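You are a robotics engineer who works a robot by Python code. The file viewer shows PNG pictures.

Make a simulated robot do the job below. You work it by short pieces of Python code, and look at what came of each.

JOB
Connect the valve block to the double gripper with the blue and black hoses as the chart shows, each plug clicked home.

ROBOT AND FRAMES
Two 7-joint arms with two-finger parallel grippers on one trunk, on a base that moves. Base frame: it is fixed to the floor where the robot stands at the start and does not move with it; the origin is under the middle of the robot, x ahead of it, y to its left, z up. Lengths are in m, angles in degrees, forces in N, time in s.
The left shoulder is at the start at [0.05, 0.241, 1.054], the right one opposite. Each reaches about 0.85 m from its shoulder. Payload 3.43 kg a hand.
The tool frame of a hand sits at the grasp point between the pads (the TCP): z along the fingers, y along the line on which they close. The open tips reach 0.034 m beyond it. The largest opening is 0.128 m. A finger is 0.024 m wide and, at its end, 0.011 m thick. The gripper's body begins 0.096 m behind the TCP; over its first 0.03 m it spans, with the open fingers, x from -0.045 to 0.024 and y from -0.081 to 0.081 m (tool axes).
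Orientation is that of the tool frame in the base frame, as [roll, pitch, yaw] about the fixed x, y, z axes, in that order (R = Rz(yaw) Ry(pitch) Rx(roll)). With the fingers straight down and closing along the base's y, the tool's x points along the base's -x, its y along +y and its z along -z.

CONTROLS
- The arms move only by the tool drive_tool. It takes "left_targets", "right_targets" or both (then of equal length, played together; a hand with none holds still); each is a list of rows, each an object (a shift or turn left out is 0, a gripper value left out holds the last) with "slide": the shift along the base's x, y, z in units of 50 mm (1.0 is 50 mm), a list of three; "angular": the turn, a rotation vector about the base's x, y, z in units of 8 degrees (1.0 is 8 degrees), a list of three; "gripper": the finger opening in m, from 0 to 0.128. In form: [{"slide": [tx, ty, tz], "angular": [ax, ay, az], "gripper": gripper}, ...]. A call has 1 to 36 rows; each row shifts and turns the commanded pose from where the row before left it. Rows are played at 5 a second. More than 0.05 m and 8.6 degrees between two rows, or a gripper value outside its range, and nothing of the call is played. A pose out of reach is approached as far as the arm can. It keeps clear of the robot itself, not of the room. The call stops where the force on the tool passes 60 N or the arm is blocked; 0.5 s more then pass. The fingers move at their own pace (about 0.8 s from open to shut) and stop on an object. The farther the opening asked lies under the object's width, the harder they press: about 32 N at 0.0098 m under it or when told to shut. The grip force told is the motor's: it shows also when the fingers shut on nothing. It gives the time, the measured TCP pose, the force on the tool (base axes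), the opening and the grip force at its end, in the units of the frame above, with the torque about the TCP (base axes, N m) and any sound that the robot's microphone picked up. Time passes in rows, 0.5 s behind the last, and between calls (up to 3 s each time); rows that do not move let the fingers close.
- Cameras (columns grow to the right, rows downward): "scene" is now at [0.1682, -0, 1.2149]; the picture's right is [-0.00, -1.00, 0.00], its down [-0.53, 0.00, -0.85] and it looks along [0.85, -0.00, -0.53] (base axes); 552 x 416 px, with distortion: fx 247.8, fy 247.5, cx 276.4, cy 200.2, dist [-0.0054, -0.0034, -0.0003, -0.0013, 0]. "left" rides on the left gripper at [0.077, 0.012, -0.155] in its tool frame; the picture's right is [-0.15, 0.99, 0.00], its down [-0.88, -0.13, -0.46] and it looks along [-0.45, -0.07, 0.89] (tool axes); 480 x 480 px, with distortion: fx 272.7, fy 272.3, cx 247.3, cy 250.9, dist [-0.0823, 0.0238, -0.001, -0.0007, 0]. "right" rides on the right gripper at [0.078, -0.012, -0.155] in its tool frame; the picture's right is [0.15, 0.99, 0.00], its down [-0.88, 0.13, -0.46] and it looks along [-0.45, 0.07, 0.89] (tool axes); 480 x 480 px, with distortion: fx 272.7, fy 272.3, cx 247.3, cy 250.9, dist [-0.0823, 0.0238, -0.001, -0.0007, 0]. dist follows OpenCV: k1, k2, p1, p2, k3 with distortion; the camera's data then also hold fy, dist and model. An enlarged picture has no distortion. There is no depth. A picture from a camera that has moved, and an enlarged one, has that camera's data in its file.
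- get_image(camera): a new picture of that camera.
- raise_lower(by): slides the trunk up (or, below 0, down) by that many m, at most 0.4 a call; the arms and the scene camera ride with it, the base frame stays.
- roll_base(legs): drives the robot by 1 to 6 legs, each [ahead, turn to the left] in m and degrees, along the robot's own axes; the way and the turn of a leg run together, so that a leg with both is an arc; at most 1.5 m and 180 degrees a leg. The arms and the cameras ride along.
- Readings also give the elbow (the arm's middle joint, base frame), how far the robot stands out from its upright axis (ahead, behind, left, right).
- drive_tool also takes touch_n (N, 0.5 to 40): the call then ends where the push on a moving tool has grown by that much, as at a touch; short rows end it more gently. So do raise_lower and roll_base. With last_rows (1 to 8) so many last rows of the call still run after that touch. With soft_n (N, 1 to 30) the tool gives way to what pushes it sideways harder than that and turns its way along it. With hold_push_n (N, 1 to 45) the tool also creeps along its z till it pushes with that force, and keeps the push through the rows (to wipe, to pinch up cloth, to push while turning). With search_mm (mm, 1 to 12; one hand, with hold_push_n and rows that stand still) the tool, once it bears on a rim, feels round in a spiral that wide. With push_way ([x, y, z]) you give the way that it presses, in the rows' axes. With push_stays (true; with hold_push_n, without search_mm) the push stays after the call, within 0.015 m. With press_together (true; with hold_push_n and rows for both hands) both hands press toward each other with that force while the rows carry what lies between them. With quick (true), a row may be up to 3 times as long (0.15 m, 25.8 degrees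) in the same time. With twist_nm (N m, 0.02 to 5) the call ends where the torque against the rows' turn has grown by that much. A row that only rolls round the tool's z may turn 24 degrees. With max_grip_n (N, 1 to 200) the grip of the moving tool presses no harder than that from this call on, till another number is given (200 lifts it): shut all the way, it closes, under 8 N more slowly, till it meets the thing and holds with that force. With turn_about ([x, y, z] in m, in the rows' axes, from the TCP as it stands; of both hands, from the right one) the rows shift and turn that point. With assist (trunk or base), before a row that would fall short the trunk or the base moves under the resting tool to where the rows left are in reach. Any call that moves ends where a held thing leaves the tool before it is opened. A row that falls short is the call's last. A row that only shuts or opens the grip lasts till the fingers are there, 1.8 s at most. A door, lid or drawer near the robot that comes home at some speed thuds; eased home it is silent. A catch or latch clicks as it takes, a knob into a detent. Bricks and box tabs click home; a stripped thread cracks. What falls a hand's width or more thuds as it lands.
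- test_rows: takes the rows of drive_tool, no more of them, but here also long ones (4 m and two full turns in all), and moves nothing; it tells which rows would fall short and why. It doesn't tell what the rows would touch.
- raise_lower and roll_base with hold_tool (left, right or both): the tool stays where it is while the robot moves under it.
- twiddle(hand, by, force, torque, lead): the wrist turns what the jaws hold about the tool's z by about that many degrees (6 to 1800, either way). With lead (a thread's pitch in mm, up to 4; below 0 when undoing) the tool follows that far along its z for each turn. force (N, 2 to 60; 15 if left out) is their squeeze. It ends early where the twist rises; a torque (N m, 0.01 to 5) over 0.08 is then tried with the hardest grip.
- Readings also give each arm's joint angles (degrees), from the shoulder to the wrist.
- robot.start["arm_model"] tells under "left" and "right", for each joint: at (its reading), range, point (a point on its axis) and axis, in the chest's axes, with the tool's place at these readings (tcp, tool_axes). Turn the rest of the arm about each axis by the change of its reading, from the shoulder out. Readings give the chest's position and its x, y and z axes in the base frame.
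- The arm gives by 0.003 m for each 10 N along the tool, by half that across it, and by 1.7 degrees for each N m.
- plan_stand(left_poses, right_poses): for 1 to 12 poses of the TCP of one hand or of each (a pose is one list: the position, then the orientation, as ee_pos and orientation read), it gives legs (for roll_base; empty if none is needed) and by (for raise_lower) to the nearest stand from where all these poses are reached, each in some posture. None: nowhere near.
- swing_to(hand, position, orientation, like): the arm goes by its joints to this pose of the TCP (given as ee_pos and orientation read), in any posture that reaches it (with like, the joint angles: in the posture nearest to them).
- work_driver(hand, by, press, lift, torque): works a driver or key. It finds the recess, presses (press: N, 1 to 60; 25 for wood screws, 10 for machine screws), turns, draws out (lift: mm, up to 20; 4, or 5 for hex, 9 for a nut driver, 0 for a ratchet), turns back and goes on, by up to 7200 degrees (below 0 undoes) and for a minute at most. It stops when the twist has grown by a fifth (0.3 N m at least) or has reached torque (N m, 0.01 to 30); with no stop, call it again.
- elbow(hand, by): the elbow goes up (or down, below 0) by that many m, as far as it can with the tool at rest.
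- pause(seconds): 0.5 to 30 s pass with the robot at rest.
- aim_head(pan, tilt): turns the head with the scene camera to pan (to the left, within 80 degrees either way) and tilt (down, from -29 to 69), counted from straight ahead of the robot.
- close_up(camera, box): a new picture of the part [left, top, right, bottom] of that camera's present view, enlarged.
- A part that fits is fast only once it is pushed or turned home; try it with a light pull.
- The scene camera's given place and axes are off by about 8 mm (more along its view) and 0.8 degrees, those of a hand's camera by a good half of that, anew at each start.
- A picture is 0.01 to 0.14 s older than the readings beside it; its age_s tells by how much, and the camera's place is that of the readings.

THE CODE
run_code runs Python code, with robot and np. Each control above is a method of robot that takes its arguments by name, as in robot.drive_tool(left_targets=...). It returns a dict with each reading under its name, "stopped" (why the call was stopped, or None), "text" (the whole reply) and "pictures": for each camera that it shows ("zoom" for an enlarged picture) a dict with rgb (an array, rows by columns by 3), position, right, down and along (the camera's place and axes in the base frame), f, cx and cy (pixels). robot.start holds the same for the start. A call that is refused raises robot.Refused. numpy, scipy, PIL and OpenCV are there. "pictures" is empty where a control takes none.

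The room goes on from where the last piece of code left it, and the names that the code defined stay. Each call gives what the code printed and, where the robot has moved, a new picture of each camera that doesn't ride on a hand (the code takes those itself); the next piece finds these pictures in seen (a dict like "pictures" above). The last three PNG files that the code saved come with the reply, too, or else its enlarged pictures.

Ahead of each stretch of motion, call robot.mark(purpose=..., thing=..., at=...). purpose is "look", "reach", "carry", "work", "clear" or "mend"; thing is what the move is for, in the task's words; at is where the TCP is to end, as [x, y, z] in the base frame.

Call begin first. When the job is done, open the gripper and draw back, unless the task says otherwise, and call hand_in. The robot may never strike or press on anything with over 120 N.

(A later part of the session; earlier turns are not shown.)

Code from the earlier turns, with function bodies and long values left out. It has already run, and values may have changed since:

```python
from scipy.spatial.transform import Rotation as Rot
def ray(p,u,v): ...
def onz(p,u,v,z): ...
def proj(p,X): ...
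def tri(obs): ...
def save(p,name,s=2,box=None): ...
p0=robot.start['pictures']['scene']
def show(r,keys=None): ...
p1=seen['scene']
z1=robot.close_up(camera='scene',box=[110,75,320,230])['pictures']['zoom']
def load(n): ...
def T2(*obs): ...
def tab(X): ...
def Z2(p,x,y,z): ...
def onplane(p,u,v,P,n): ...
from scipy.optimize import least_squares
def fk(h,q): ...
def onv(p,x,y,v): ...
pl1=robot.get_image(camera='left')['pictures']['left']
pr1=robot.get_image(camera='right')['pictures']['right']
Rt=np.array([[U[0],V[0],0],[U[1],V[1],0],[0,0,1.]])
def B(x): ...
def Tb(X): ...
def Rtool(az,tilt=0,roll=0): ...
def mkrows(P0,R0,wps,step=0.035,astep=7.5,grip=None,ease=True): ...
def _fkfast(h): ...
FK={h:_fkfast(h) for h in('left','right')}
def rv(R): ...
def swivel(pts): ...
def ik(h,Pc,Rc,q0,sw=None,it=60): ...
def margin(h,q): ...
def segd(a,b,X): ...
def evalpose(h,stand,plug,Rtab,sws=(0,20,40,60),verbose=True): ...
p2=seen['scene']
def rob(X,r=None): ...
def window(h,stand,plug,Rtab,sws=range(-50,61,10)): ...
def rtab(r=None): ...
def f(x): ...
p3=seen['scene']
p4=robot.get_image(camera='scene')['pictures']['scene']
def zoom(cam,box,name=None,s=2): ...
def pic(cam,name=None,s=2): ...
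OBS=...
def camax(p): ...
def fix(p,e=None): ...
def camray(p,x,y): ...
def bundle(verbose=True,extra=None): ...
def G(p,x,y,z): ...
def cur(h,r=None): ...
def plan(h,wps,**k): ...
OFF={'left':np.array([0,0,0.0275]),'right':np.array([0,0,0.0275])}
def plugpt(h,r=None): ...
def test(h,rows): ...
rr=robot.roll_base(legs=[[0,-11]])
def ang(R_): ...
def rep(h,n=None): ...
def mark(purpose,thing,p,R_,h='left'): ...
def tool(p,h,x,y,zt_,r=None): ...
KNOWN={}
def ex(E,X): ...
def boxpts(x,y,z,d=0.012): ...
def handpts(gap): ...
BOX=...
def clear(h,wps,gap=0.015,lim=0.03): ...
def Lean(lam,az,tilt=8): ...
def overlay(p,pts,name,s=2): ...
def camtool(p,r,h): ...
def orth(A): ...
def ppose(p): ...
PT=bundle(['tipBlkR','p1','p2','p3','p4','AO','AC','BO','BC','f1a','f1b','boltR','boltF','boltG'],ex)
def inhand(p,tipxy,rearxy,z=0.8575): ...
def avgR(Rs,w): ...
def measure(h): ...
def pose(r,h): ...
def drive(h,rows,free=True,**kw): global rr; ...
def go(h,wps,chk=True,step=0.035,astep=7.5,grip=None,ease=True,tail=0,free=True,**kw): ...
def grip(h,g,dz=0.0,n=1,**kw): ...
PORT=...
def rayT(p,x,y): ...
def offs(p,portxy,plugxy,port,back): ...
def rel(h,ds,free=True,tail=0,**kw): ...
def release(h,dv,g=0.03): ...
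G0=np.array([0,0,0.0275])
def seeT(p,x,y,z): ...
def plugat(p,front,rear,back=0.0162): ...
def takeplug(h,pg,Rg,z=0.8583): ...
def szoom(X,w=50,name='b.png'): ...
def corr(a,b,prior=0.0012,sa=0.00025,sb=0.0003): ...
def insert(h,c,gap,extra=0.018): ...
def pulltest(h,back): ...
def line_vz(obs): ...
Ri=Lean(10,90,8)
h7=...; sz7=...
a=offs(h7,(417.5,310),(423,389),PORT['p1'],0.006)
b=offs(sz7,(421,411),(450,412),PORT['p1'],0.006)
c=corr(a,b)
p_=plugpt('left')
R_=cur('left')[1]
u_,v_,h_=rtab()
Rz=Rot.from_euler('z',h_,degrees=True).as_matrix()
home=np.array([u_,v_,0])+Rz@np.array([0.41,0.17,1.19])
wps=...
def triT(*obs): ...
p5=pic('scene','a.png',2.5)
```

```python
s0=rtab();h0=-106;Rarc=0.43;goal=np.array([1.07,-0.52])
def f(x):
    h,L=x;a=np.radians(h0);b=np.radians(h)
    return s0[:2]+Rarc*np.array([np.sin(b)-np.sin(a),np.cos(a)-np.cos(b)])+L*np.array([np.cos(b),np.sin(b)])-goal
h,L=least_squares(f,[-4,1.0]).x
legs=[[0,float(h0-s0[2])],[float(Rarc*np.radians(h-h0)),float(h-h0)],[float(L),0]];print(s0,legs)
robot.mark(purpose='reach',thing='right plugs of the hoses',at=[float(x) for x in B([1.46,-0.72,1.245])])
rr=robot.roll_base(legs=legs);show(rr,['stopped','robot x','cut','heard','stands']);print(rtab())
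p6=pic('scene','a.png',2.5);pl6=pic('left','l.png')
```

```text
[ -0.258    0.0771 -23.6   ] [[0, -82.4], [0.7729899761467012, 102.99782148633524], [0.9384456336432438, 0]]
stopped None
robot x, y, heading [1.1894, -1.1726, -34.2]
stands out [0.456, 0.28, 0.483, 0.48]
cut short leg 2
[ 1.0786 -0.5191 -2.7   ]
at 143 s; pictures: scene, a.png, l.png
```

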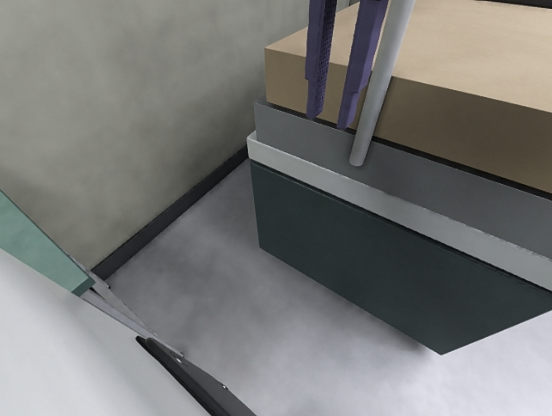

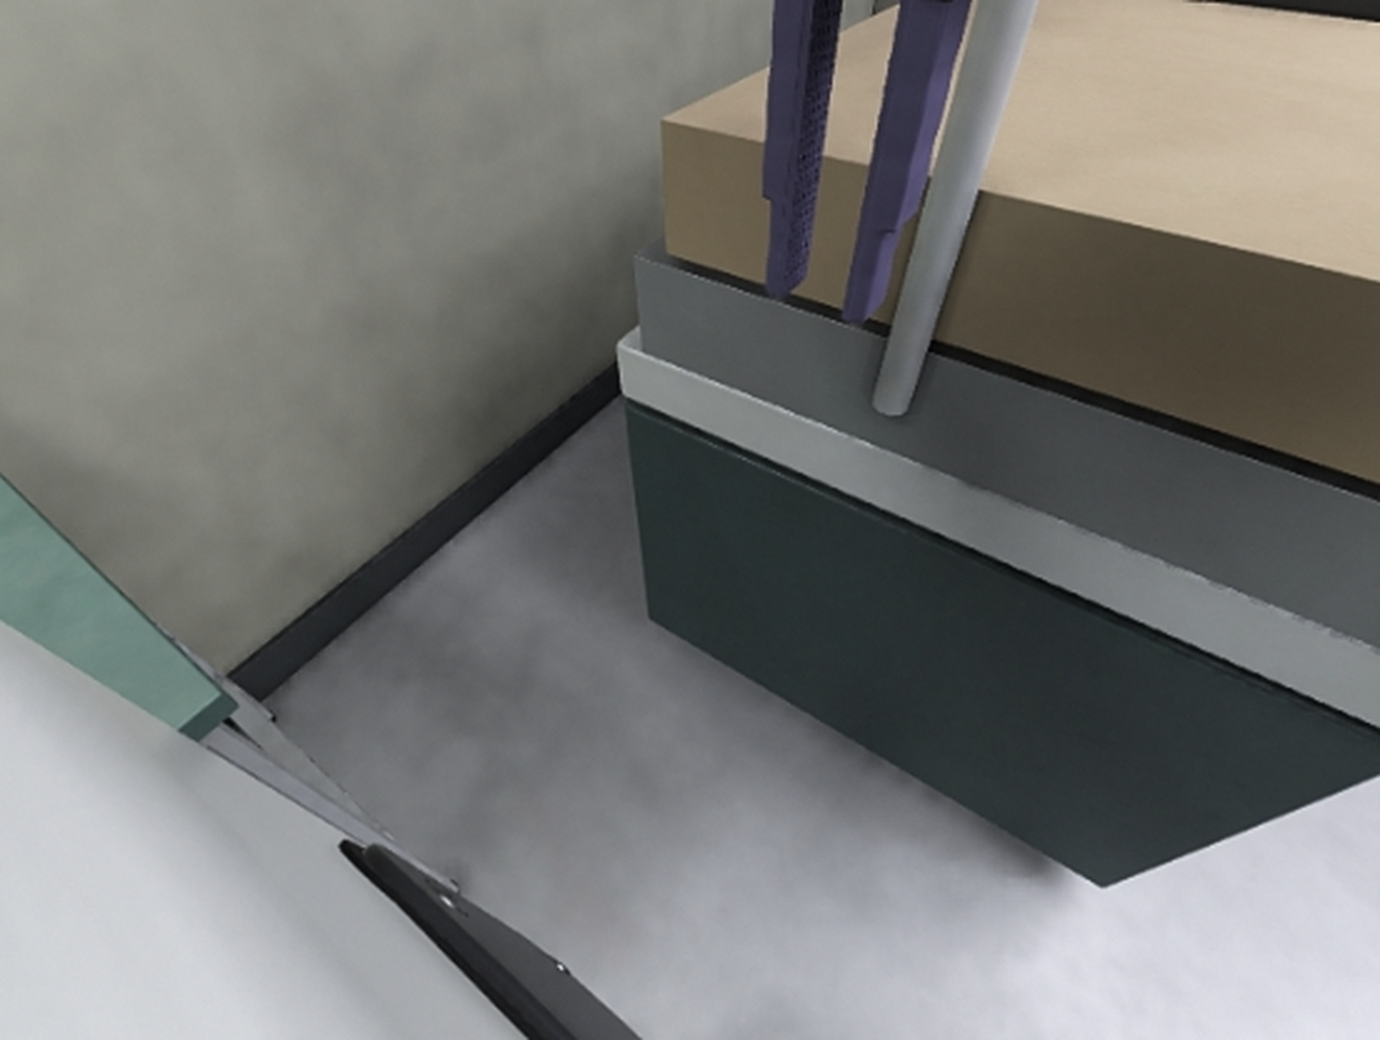

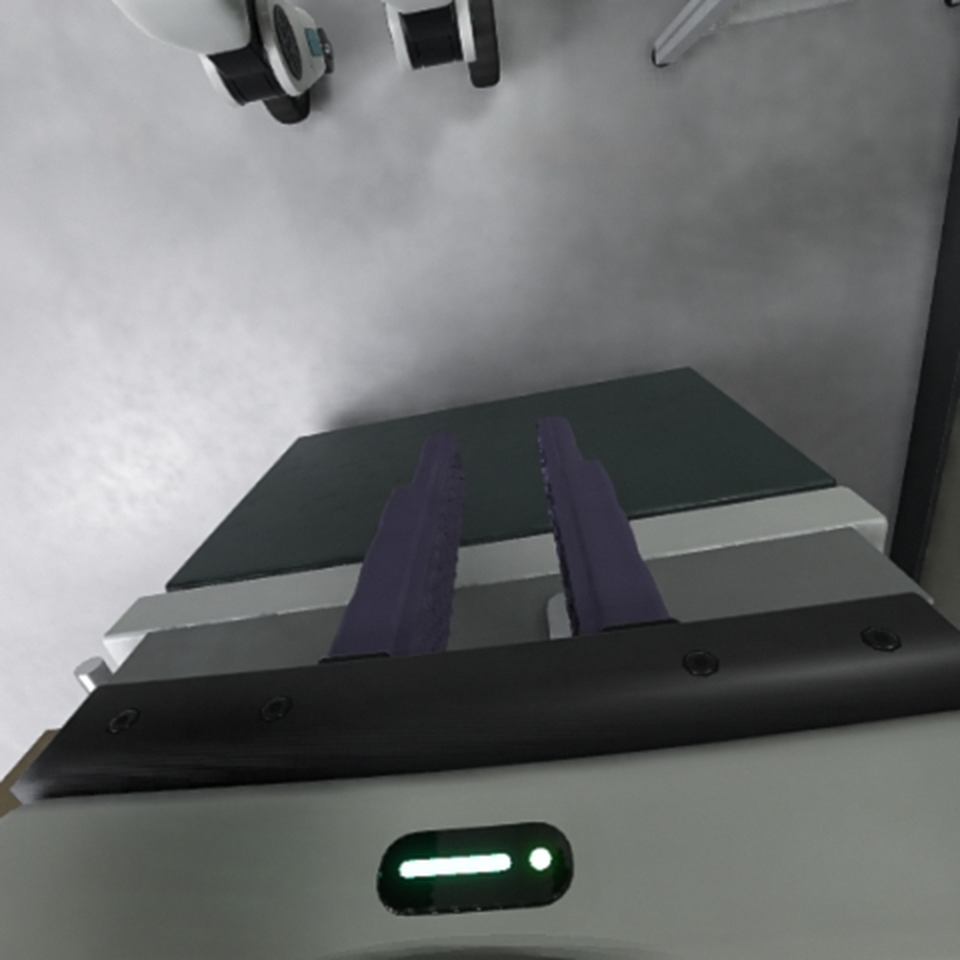

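```python
print('post foot',triT((p0,494.4,96.5),(p3,272,117),(p5,410.4,32.6),(p6,356.5,164)))
print('body BL',triT((p6,259.6,247),(pl6,344,183.5),(p1,527,355.5)),'BR',triT((p6,442,355),(pl6,149,218.5),(p3,332,196)))
print('tray',triT((p6,246.5,137),(pl6,443.5,259.5),(p3,220,127)))
print('tan',triT((p6,265,48),(p3,228,83)))
print('leg',triT((pl6,329,31),(p1,375,378),(p2,368,392)))
def sweep(start,legs):
    u,v,h=start;out=[]
    for d,t in legs:
        n=60
        for i in range(n):
            h+=t/n/2;u+=d/n*np.cos(np.radians(h));v+=d/n*np.sin(np.radians(h));h+=t/n/2;out.append((u,v,h))
    return np.array(out)
def armsegs():
    S=[]
    for h in('left','right'):
        _,_,pts,_=FK[h](np.radians(rr[h+'_joint angles']));S+=[(pts[1,:2],pts[3,:2],0.07),(pts[3,:2],pts[5,:2],0.06),(pts[5,:2],pts[5,:2]+1e-4,0.12)]
    return S
def basecheck(start,legs,post=(1.78,-0.34)):
    W=sweep(start,legs);m=9;S=armsegs()
    for u,v,h in W:
        c,s_=np.cos(np.radians(h)),np.sin(np.radians(h));d=np.array(post)-[u,v];q=np.array([[c*d[0]+s_*d[1],-s_*d[0]+c*d[1]]])
        m=min(m,min(segd(a,b,q)-r_ for a,b,r_ in S)-0.02)
    leg=np.hypot(np.maximum(W[:,0]-1.185,0),np.maximum(0.015-W[:,1],0)).min()
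    print('end',W[-1].round(3),'post clearance %.3f'%m,'to leg %.3f'%leg,'to machine %.3f'%(1.77-W[:,0].max()))
s0=rtab();goal=np.array([1.455,-0.125]);d=goal-s0[:2];hb=np.degrees(np.arctan2(-d[1],-d[0]))
legs=[[0,float(hb-s0[2])],[-float(np.linalg.norm(d)),0],[0,float(-175-hb)]];print(legs);basecheck(s0,legs)
```

```text
post foot (array([ 1.8  , -0.348,  0.891]), array([0.004, 0.008, 0.003, 0.003]))
body BL (array([1.802, 0.049, 0.083]), array([0.003, 0.002, 0.001])) BR (array([ 1.802, -0.935,  0.084]), array([0.003, 0.003, 0.   ]))
tray (array([1.802, 0.051, 0.834]), array([0.001, 0.001, 0.   ]))
tan (array([ 1.808, -0.042,  1.131]), array([0., 0.]))
leg (array([ 1.165,  0.045, -0.015]), array([0.001, 0.004, 0.005]))
[[0, -130.98356634707628], [-0.5449872228619886, 0], [0, -41.316433652923735]]
end [   1.455   -0.125 -175.   ] post clearance 0.095 to leg 0.292 to machine 0.315
at 143 s; pictures: none, as the robot has not moved
```

```python
goal=np.array([1.465,-0.118]);d=goal-s0[:2];hb=np.degrees(np.arctan2(-d[1],-d[0]))
legs=[[0,float(hb-s0[2])],[-float(np.linalg.norm(d)),0],[0,float(-175-hb)]];basecheck(s0,legs)
robot.mark(purpose='reach',thing='right plugs of the hoses',at=[float(x) for x in B([1.05,0.02,1.245])])
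rr=robot.roll_base(legs=legs);show(rr,['stopped','robot x','cut','heard','stands']);print(rtab())
robot.mark(purpose='look',thing='right plugs and double gripper',at=[float(x) for x in rr['right_ee_pos']])
rr=robot.aim_head(pan=-48,tilt=45)
p7=pic('scene','a.png',2.5);pr7=pic('right','r.png')
```

```text
end [   1.465   -0.118 -175.   ] post clearance 0.087 to leg 0.294 to machine 0.305
stopped stopped in leg 2: the robot was blocked (the scanner: something stands in the base's way); the commanded pose is now the measured one
robot x, y, heading [1.5873, -1.0418, -161.7]
stands out [0.457, 0.28, 0.483, 0.48]
stopped in leg 2 the robot was blocked (the scanner: something stands in the base's way); the commanded pose is now the measured one
[   1.3495   -0.1997 -130.2   ]
at 157 s; pictures: scene, a.png, r.png
```

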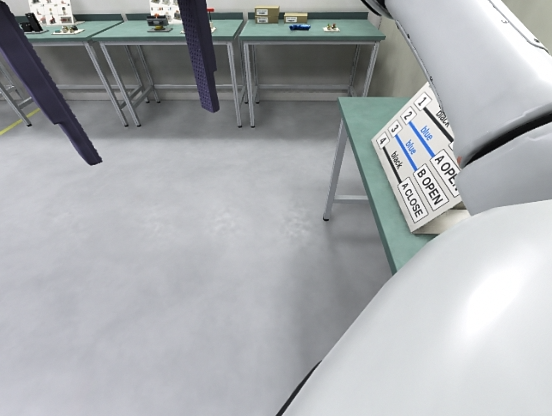

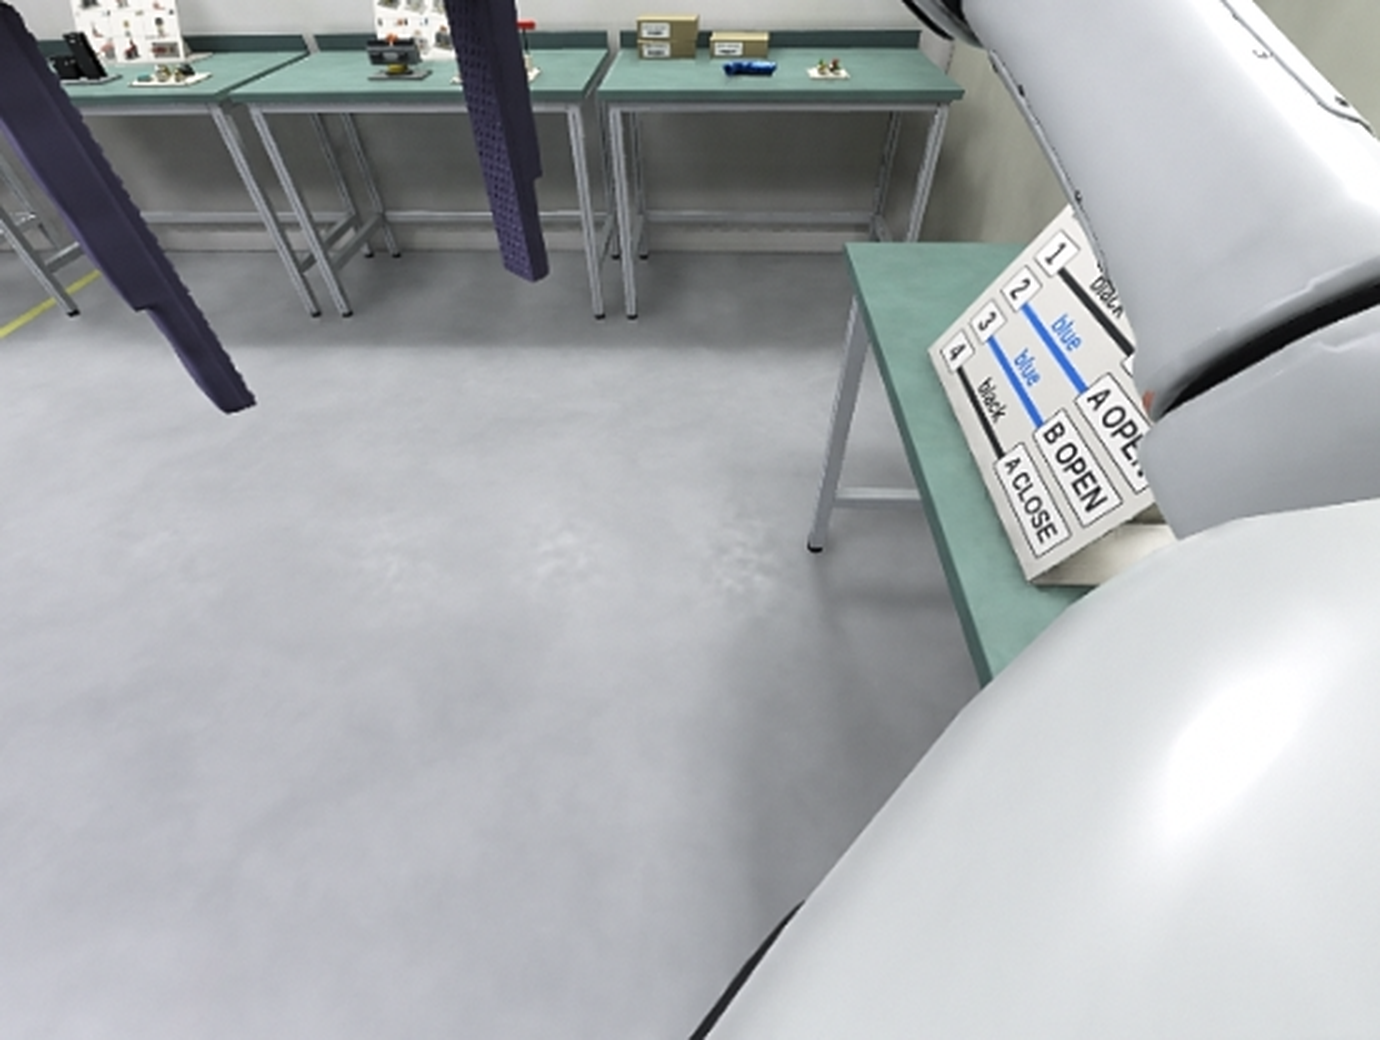

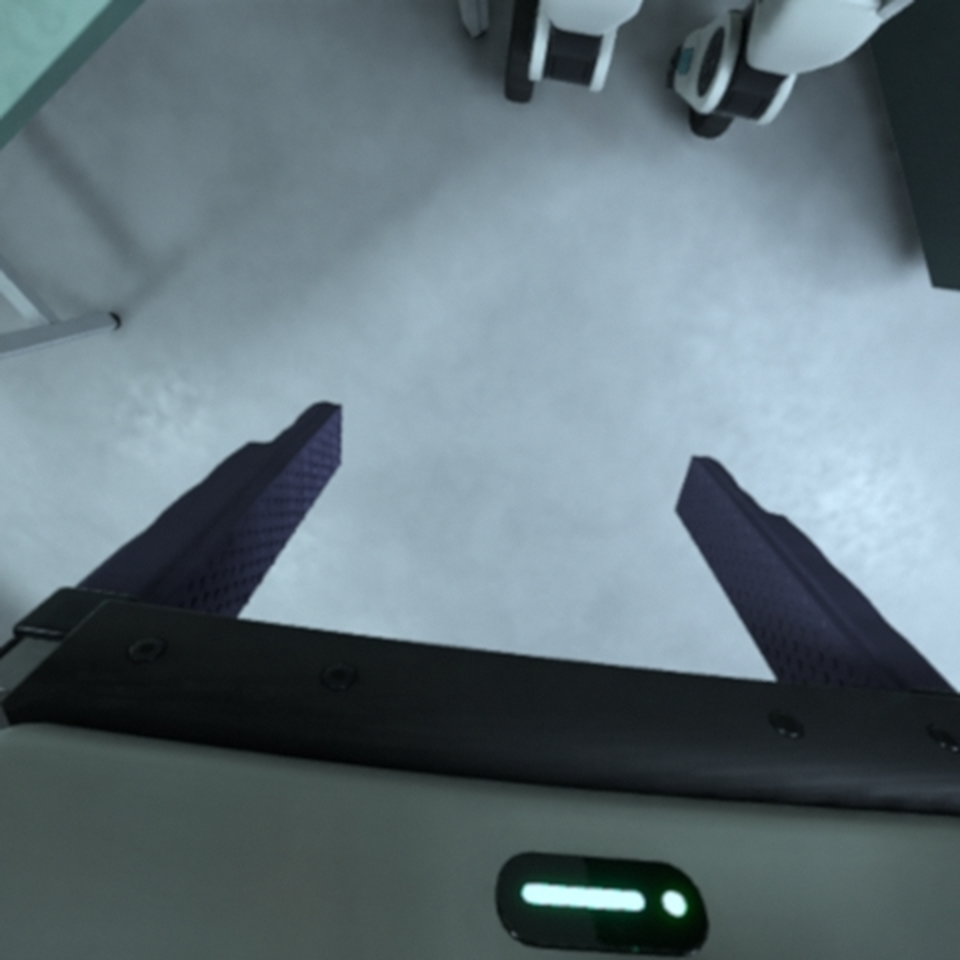

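```python
s0=rtab();legs=[[0,float(-147-s0[2])],[-0.155,0],[0,-26]];basecheck(s0,legs,post=(1.80,-0.348))
robot.mark(purpose='reach',thing='right plugs of the hoses',at=[float(x) for x in B([1.06,0.01,1.245])])
rr=robot.roll_base(legs=legs);show(rr,['stopped','robot x','cut','heard','stands']);print(rtab())
p7=pic('scene','a.png',2.5);pr7=pic('right','r.png')
```

```text
end [   1.48    -0.115 -173.   ] post clearance 0.141 to leg 0.270 to machine 0.290
stopped None
robot x, y, heading [1.7425, -1.0352, 155.2]
stands out [0.457, 0.28, 0.483, 0.481]
[   1.4784   -0.113  -173.3   ]
at 161 s; pictures: scene, a.png, r.png
```

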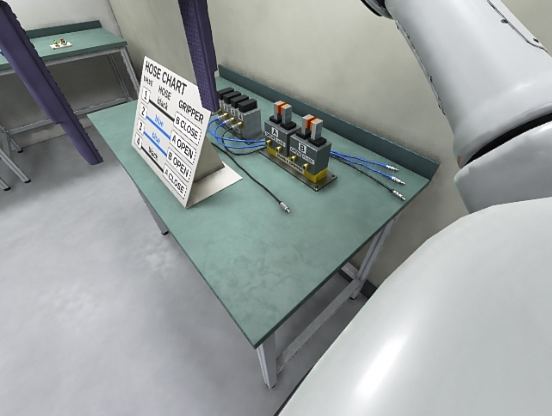

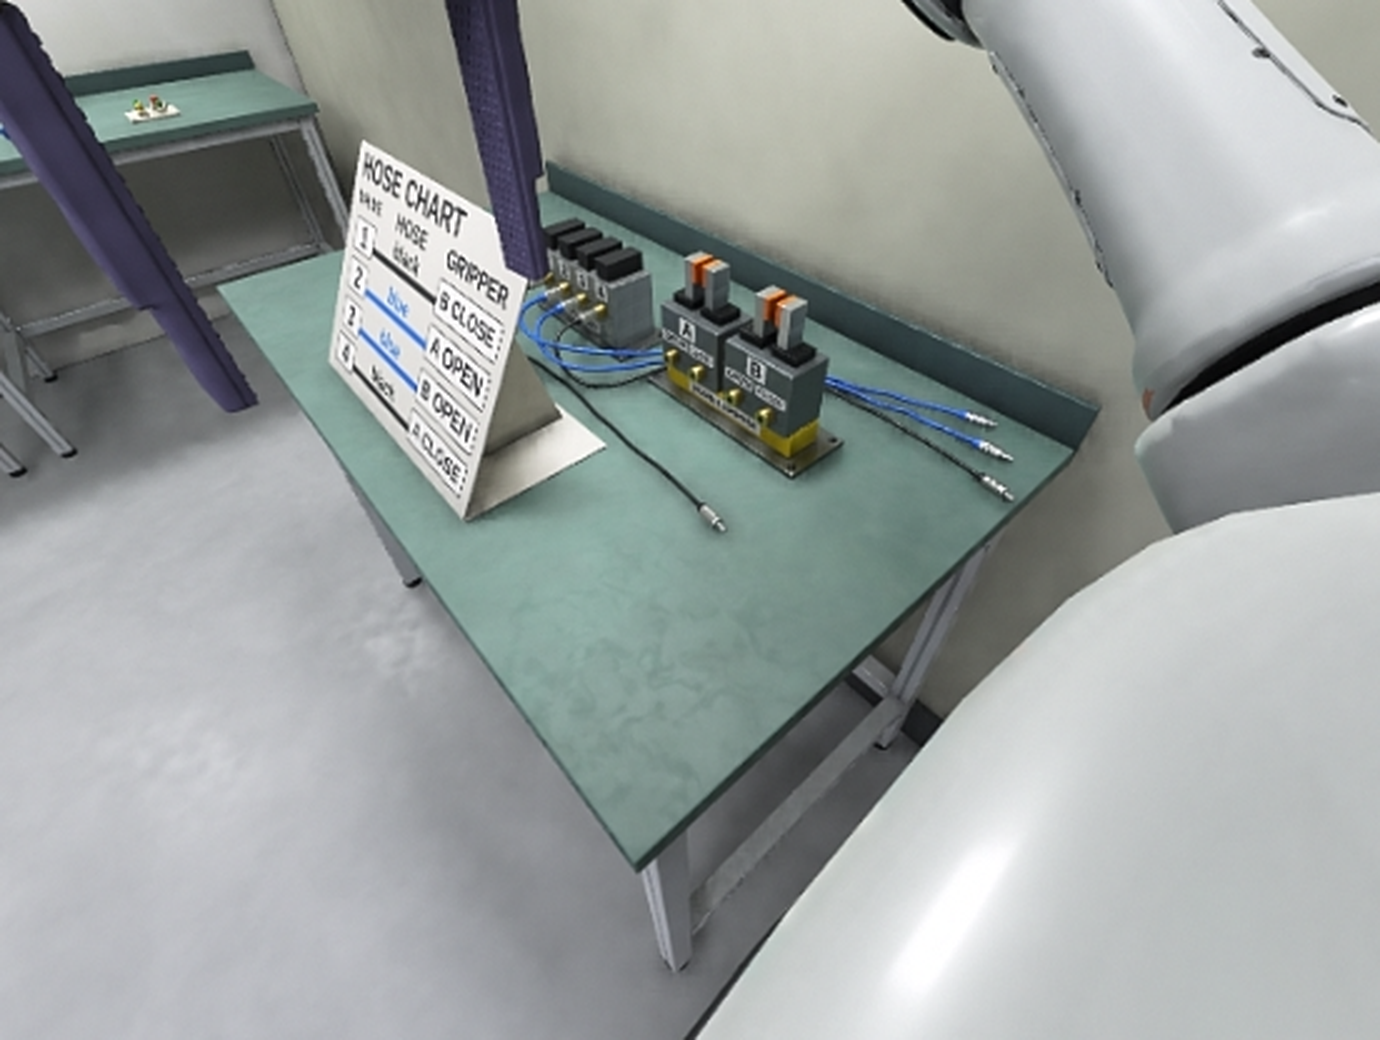

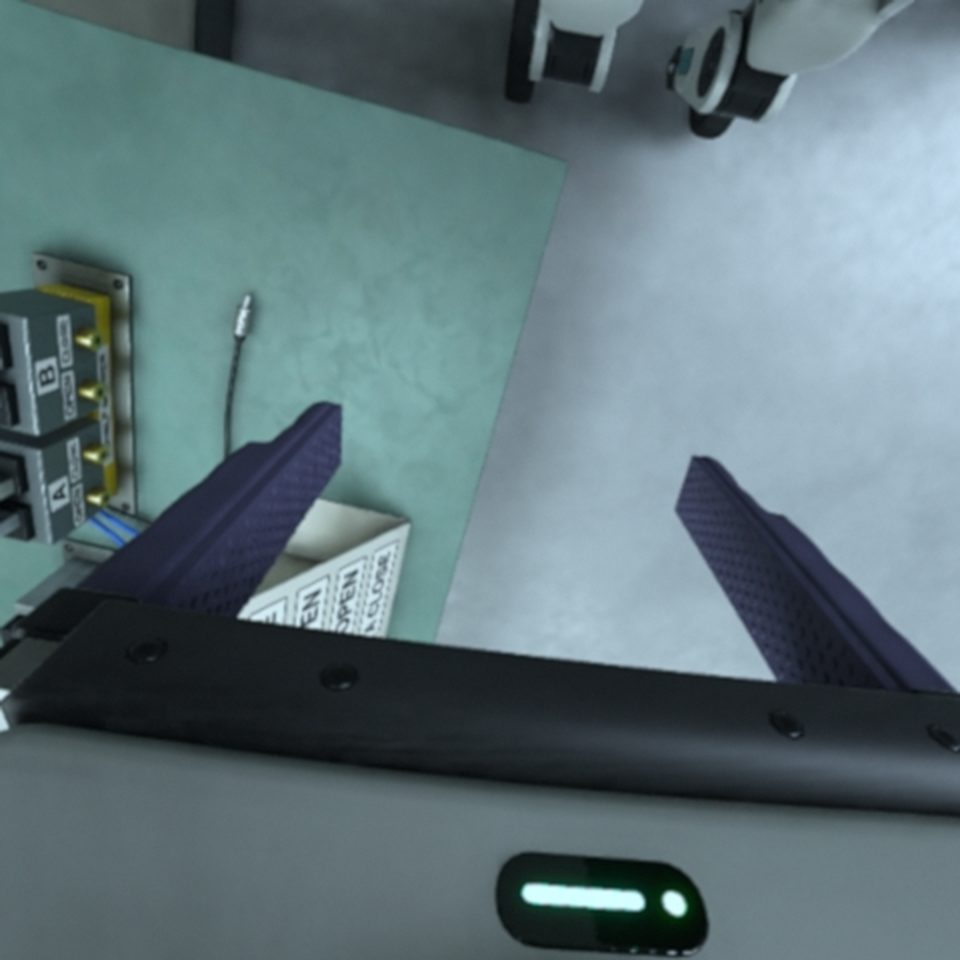

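```python
y1=zoom('scene',[255,110,345,195],'a.png');y2=zoom('scene',[322,140,412,208],'b.png');y3=zoom('scene',[200,100,280,170],'c.png')
```

```text
at 161 s; pictures: a.png, b.png, c.png
```

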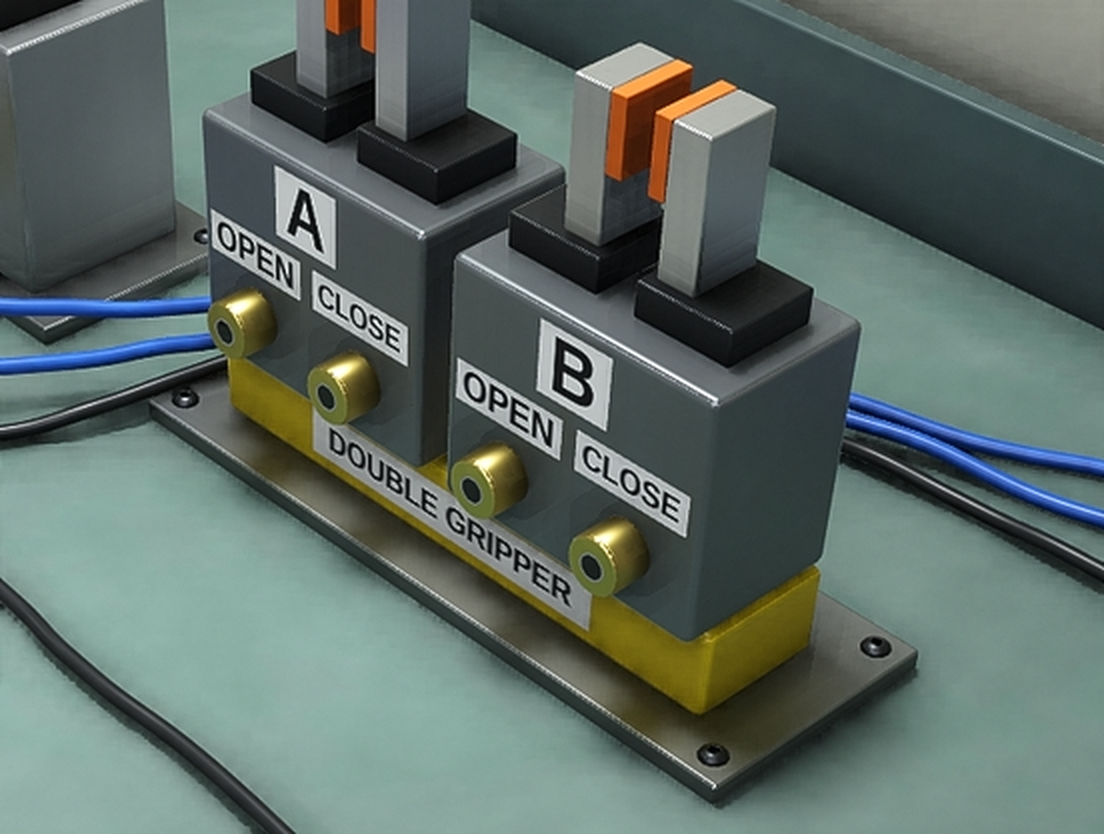

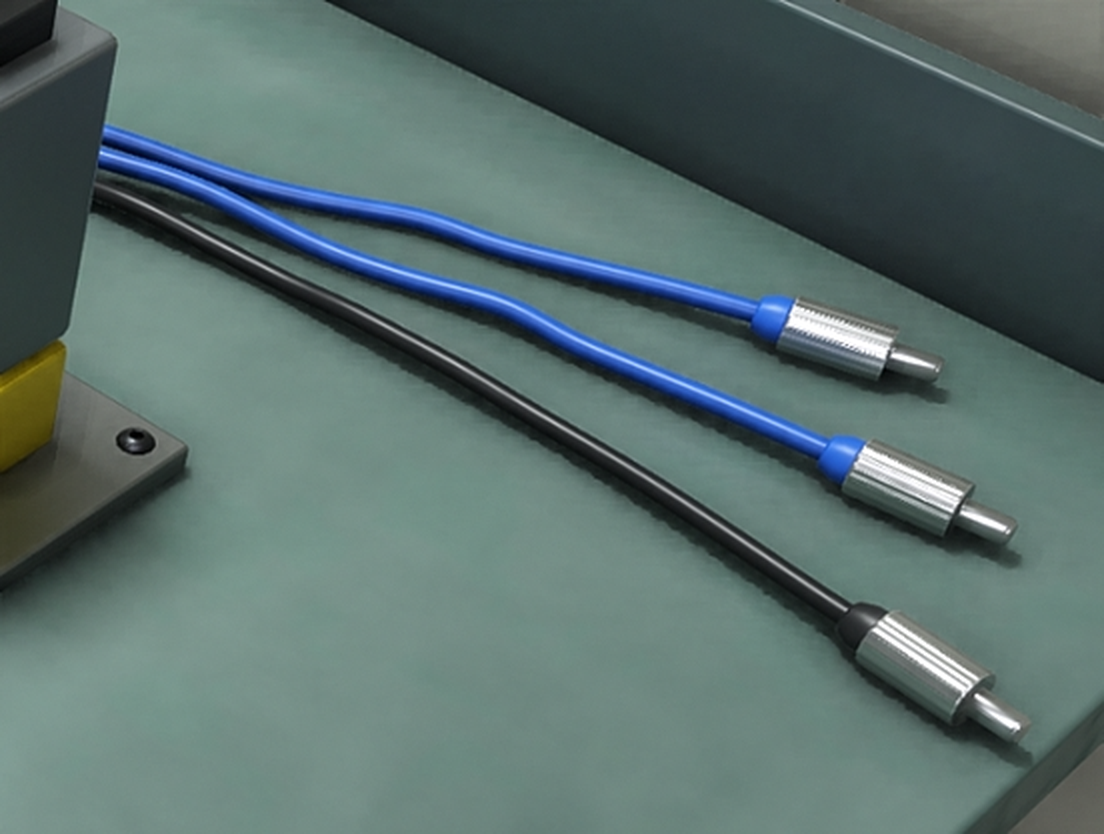

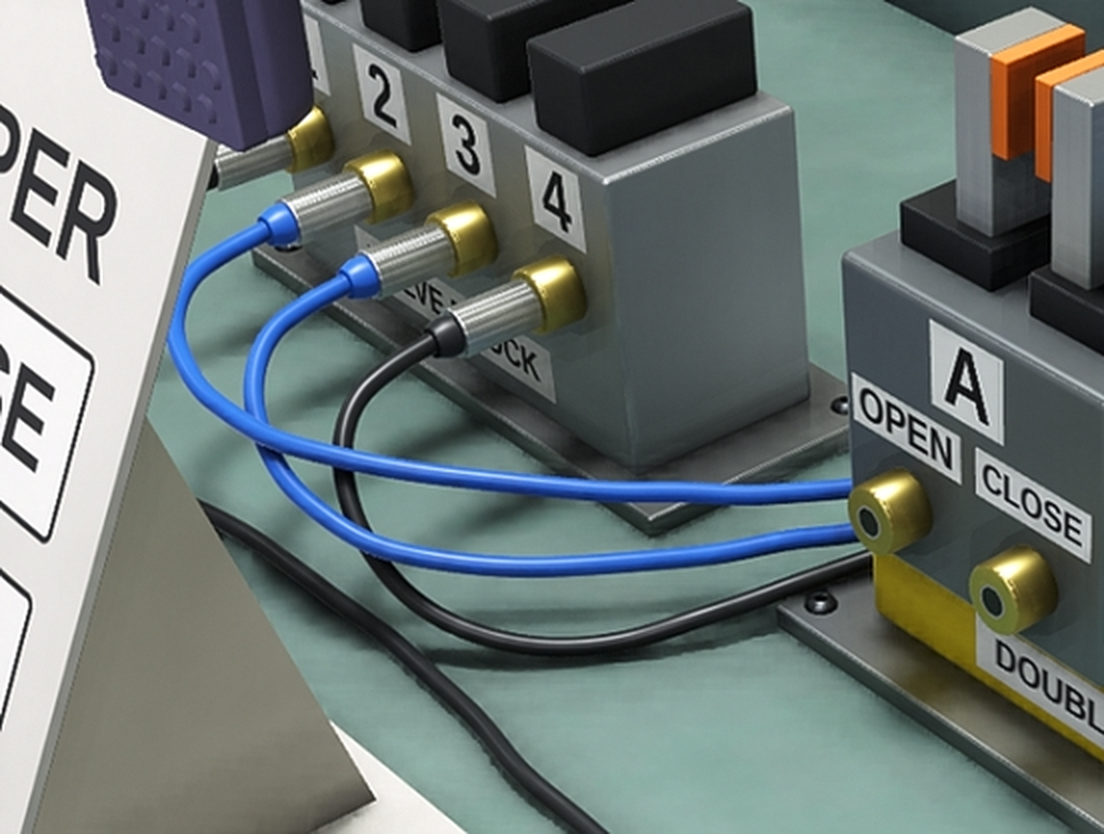

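```python
y4=zoom('right',[0,120,150,285],'a.png');y5=zoom('right',[150,185,370,270],'b.png');y6=zoom('scene',[60,80,300,225],'c.png')
```

```text
at 161 s; pictures: a.png, b.png, c.png
```

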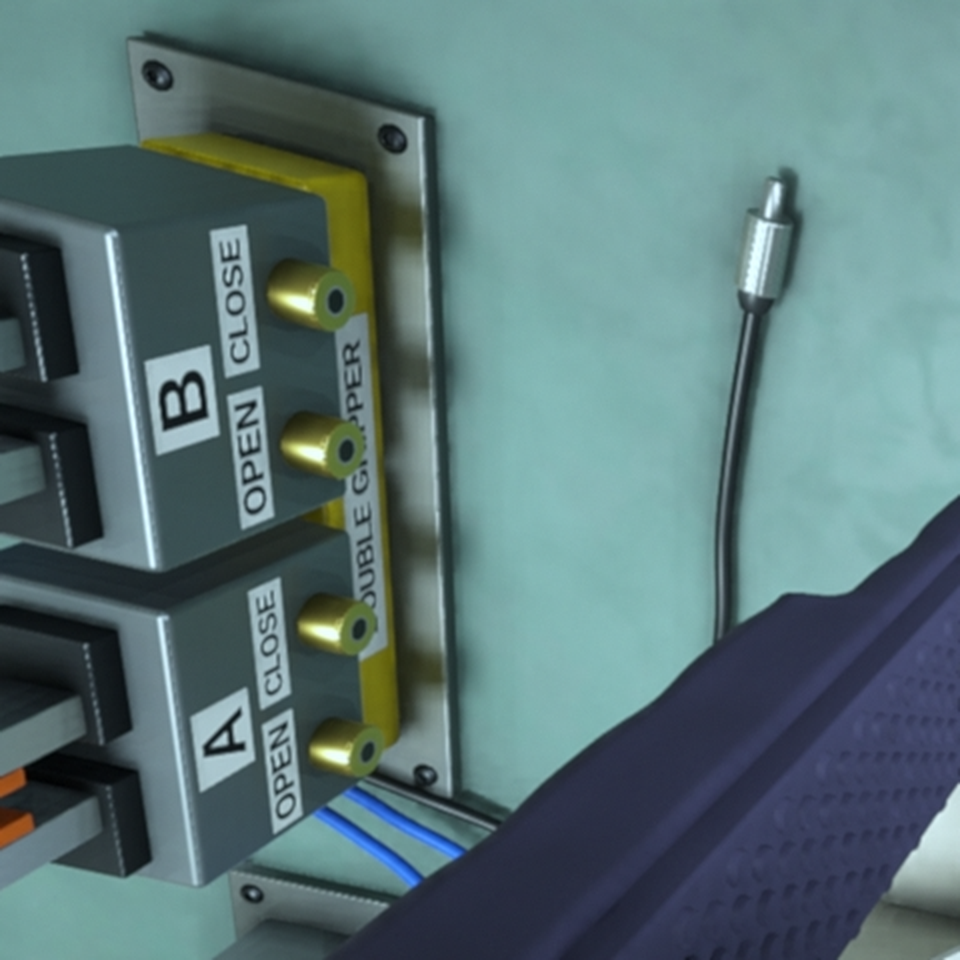

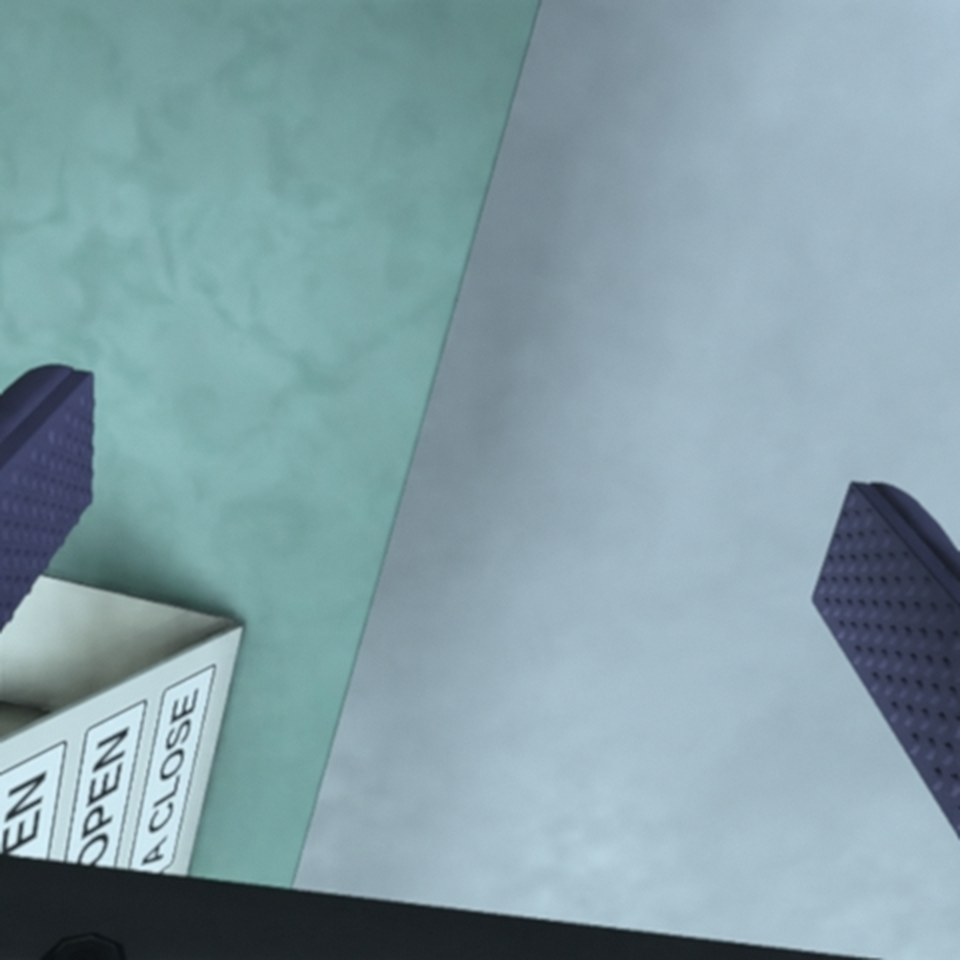

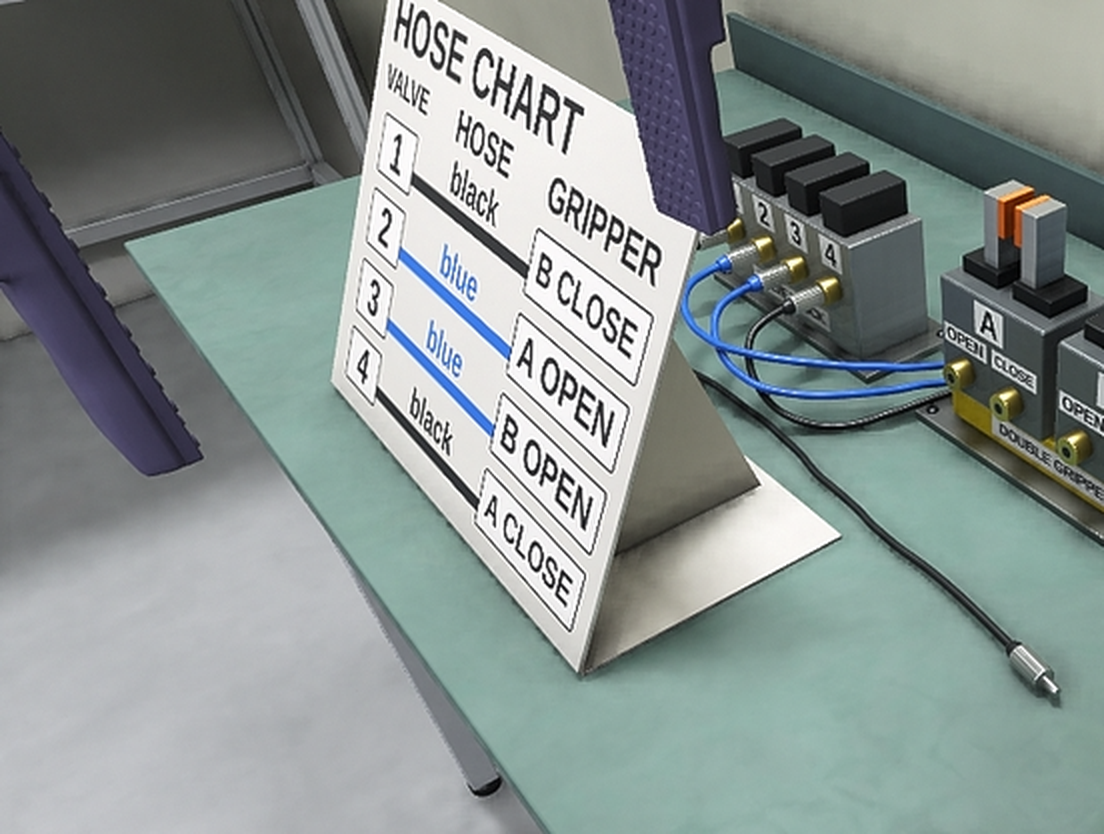

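```python
OBS['AO']+=[(y1,226,331),(y4,369,750),(y3,868,522)];OBS['AC']+=[(y1,326,396),(y4,359,628),(y3,992,599)];OBS['BO']+=[(y1,470,490),(y4,346,450)];OBS['BC']+=[(y1,592,566),(y4,336,300)]
OBS['boltG']+=[(y1,184,397),(y4,425,775)];OBS['boltGR']+=[(y1,712,754),(y4,391,138)];OBS['boltGRR']=[(y1,876,645),(y2,135,439),(y4,157,75)];OBS['boltFR']+=[(y4,252,893)]
OBS['tipBlkFR']=[(y4,775,181),(y6,1053,690)];OBS['chartFR']=[(y6,581,673),(y5,243,628),(z1,1027,738)];OBS['tabFR']+=[(pr7,567,164),(p7,638*.8,866*.8)]
P,Rm=pose(rr,'right')
for n,(xy,t_) in dict(g1=((93,373),(0.012,-0.065,0.034)),g2=((92,501),(-0.012,-0.065,0.034)),g3=((852,482),(0.012,0.065,0.034)),g4=((813,599),(-0.012,0.065,0.034))).items():
    Pp,Rp=ppose(y5);KNOWN[n]=Pp+Rp@np.array(t_);OBS[n]=[(y5,*xy)];PT[n]=KNOWN[n]
OBS['g2'].append((y6,657,211))
PT=bundle(['AO','AC','BO','BC','boltG','boltGR','tipBlkFR','tabFR','chartFR','g1','g2','g3','g4','p4'],ex)
for n,(f_,r_) in dict(blueF=((892,356),(786,320)),blueN=((962,511),(853,462)),blkR=((974,703),(873,633))).items():
    a,b=G(y2,*f_,0.8575),G(y2,*r_,0.8575);print(n,a,np.linalg.norm(a-b).round(4),np.degrees(np.arctan2(*(a-b)[1::-1])).round(1))
a,b=G(y4,771,218,0.8575),G(y4,758,289,0.8575);print('blkF',a,np.degrees(np.arctan2(*(a-b)[1::-1])).round(1))
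print('jaws',G(y1,709,141,1.04),G(y1,776,106,1.04),G(y1,573,72,1.04),G(y1,717,404,0.976))
```

```text
scene [-0.45 -0.41  0.35] [-1.3  0.2 26.2] sd [0.05 0.05 0.04] [0.8 0.8 0.5]
left [-0.06 -0.16  0.15] [-1.6  1.5 -2.2] sd [0.09 0.07 0.08] [0.6 0.6 0.8]
right [ 0.74 -0.58 -0.27] [-5.5  2.2 -0.7] sd [0.13 0.1  0.11] [0.7 0.7 1.2]
boltG [0.7481 0.3885 0.8573] sd [0.6 0.5 0.8] res [0.6 0.5 0.3 0.3 0.2 0.  0.8]
boltGR [0.9989 0.3882 0.8576] sd [0.7 0.8 1. ] res [0.5 0.3 0.2 0.4 0.2]
p4 [0.6314 0.3743 0.9111] sd [1.  0.6 1.2] res [0.1 0.6 0.  0.2]
BO [0.9067 0.3742 0.9107] sd [0.5 0.6 0.7] res [0.2 0.2 0.2 0.3 0.4 0.4]
BC [0.957  0.3743 0.9109] sd [0.5 0.6 0.7] res [0.3 1.3 0.1 0.1 0.2 0.6]
tabFR [ 1.2036 -0.0004  0.8465] sd [1.3 1.  1.7] res [1.6 2.1 1.1 1.3 1.8]
AO [0.7908 0.3744 0.9103] sd [0.5 0.6 0.7] res [0.1 0.8 0.5 1.  0.2]
AC [0.8408 0.3743 0.9108] sd [0.5 0.6 0.7] res [0.1 0.7 0.  0.7 0.1]
tipBlkFR [1.0199 0.259  0.8622] sd [0.8 2.3 3.6] res [0.7 1.2]
chartFR [0.8162 0.0617 0.8539] sd [0.8 0.9 1.2] res [1.8 1.3 0.1]
g1 [1.0609 0.0805 1.2078] sd [0.5 0.6 0.7] res [0.3]
g2 [1.0376 0.0778 1.2079] sd [0.5 0.6 0.6] res [0.1 0.8]
g3 [ 1.0763 -0.0494  1.2077] sd [0.6 0.6 0.7] res [0.1]
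g4 [ 1.053  -0.0523  1.2075] sd [0.6 0.6 0.7] res [0.3]
blueF [1.1078 0.6338 0.8575] 0.0272 14.4
blueN [1.1511 0.5915 0.8575] 0.0276 6.3
blkR [1.1872 0.5324 0.8575] 0.0279 -8.1
blkF [1.0067 0.2623 0.8575] -6.9
jaws [0.965  0.3958 1.04  ] [0.9644 0.4221 1.04  ] [0.9161 0.3965 1.04  ] [0.9861 0.3856 0.976 ]
at 161 s; pictures: none, as the robot has not moved
```

```python
for k,u_ in dict(AO=0.7908,AC=0.8408,BO=0.9067,BC=0.957).items(): PORT[k]=np.array([u_,0.3743,0.9108])
BOX['jaws']=([.795,.394,.85],[.968,.425,1.042]);BOX['grip']=([.763,.386,.85],[.988,.458,.977]);BOX['jawbase']=([.775,.392,.85],[.98,.435,.99])
def LeanR(lam,az,tilt=8): return Lean(-lam,az,tilt)
st=(*rtab(),1.224)
H='right';OFF[H]=G0.copy();print(plugpt(H),ang(cur(H)[1]))
tg=[('blueF',(1.092,0.63,0.858),Rtool(14,4,7)),('blueN',(1.135,0.59,0.858),Rtool(6,8,0)),('blkR',(1.171,0.535,0.858),Rtool(-8,8,0)),('blkF',(0.99,0.264,0.858),Rtool(-7,8,0)),
('AO',(0.791,0.36,0.911),LeanR(14,90)),('AC',(0.841,0.36,0.911),LeanR(6,90)),('BO',(0.907,0.36,0.911),LeanR(0,90)),('BC',(0.957,0.36,0.911),LeanR(0,90))]
for n,pg,R_ in tg: print('  ',n,window('right',st,pg,R_,sws=range(-30,31,15)))
Rg=Rtool(-7,8,0);pg=np.array([0.9906,0.2643,0.8585])
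wps=[((1.0,0.20,1.04),Rtool(-2,3,0)),(pg+[0,0,0.04],Rg)]
clear(H,wps,0.06)
mark('reach','second black hose, right plug',pg,Rg,H)
if go(H,wps,step=0.04,grip=0.032,tail=1):
    h1=pic(H,'l.png');hz1=zoom(H,[190,140,310,260],'a.png');s=szoom(pg+[0,0,0.02],50)
```

```text
[1.0567 0.0145 1.2149] [6.7 0.  0. ]
   blueF d 0.580 [(-30, 68, 129), (-15, 73, 132), (0, 79, 134), (15, 82, 134), (30, 81, 133)]
   blueN d 0.565 [(-30, 67, 139), (-15, 73, 142), (0, 80, 144)]
   blkR d 0.508 [(-30, 60, 162), (-15, 68, 167)]
   blkF d 0.482 [(-30, 52, -154), (-15, 60, -150), (0, 64, -148), (15, 64, -148), (30, 58, -151)]
   AO d 0.586 [(-30, 42, 88), (-15, 45, 91), (0, 46, 93), (15, 46, 93), (30, 44, 92)]
   AC d 0.572 [(-30, 46, 90), (-15, 49, 93), (0, 51, 95), (15, 50, 96), (30, 47, 94)]
   BO d 0.536 [(-30, 52, 94), (-15, 58, 98), (0, 60, 101), (15, 59, 102), (30, 55, 100)]
   BC d 0.490 [(-30, 58, 99), (-15, 66, 104), (0, 70, 107), (15, 68, 108)]
clear {}
 dev from rows (mm) [0.3 1.6 0.1] [0.06 0.02 0.18]
rows 13 t 164.0 stopped: None
 plugpt [0.9907 0.2651 0.8985] ang [353.1   8.    0. ] F [-0.4 -0.9 -0.3] M [ 0.04  0.   -0.01] gap 0.0318 grip 0.0
 q [90.7, 66.3, -103.2, 85.6, -84.5, 84.2, -148.1] elbow [1.224 0.378 1.224] chest z 1.2267
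at 164 s; pictures: scene, l.png, a.png, b.png
```

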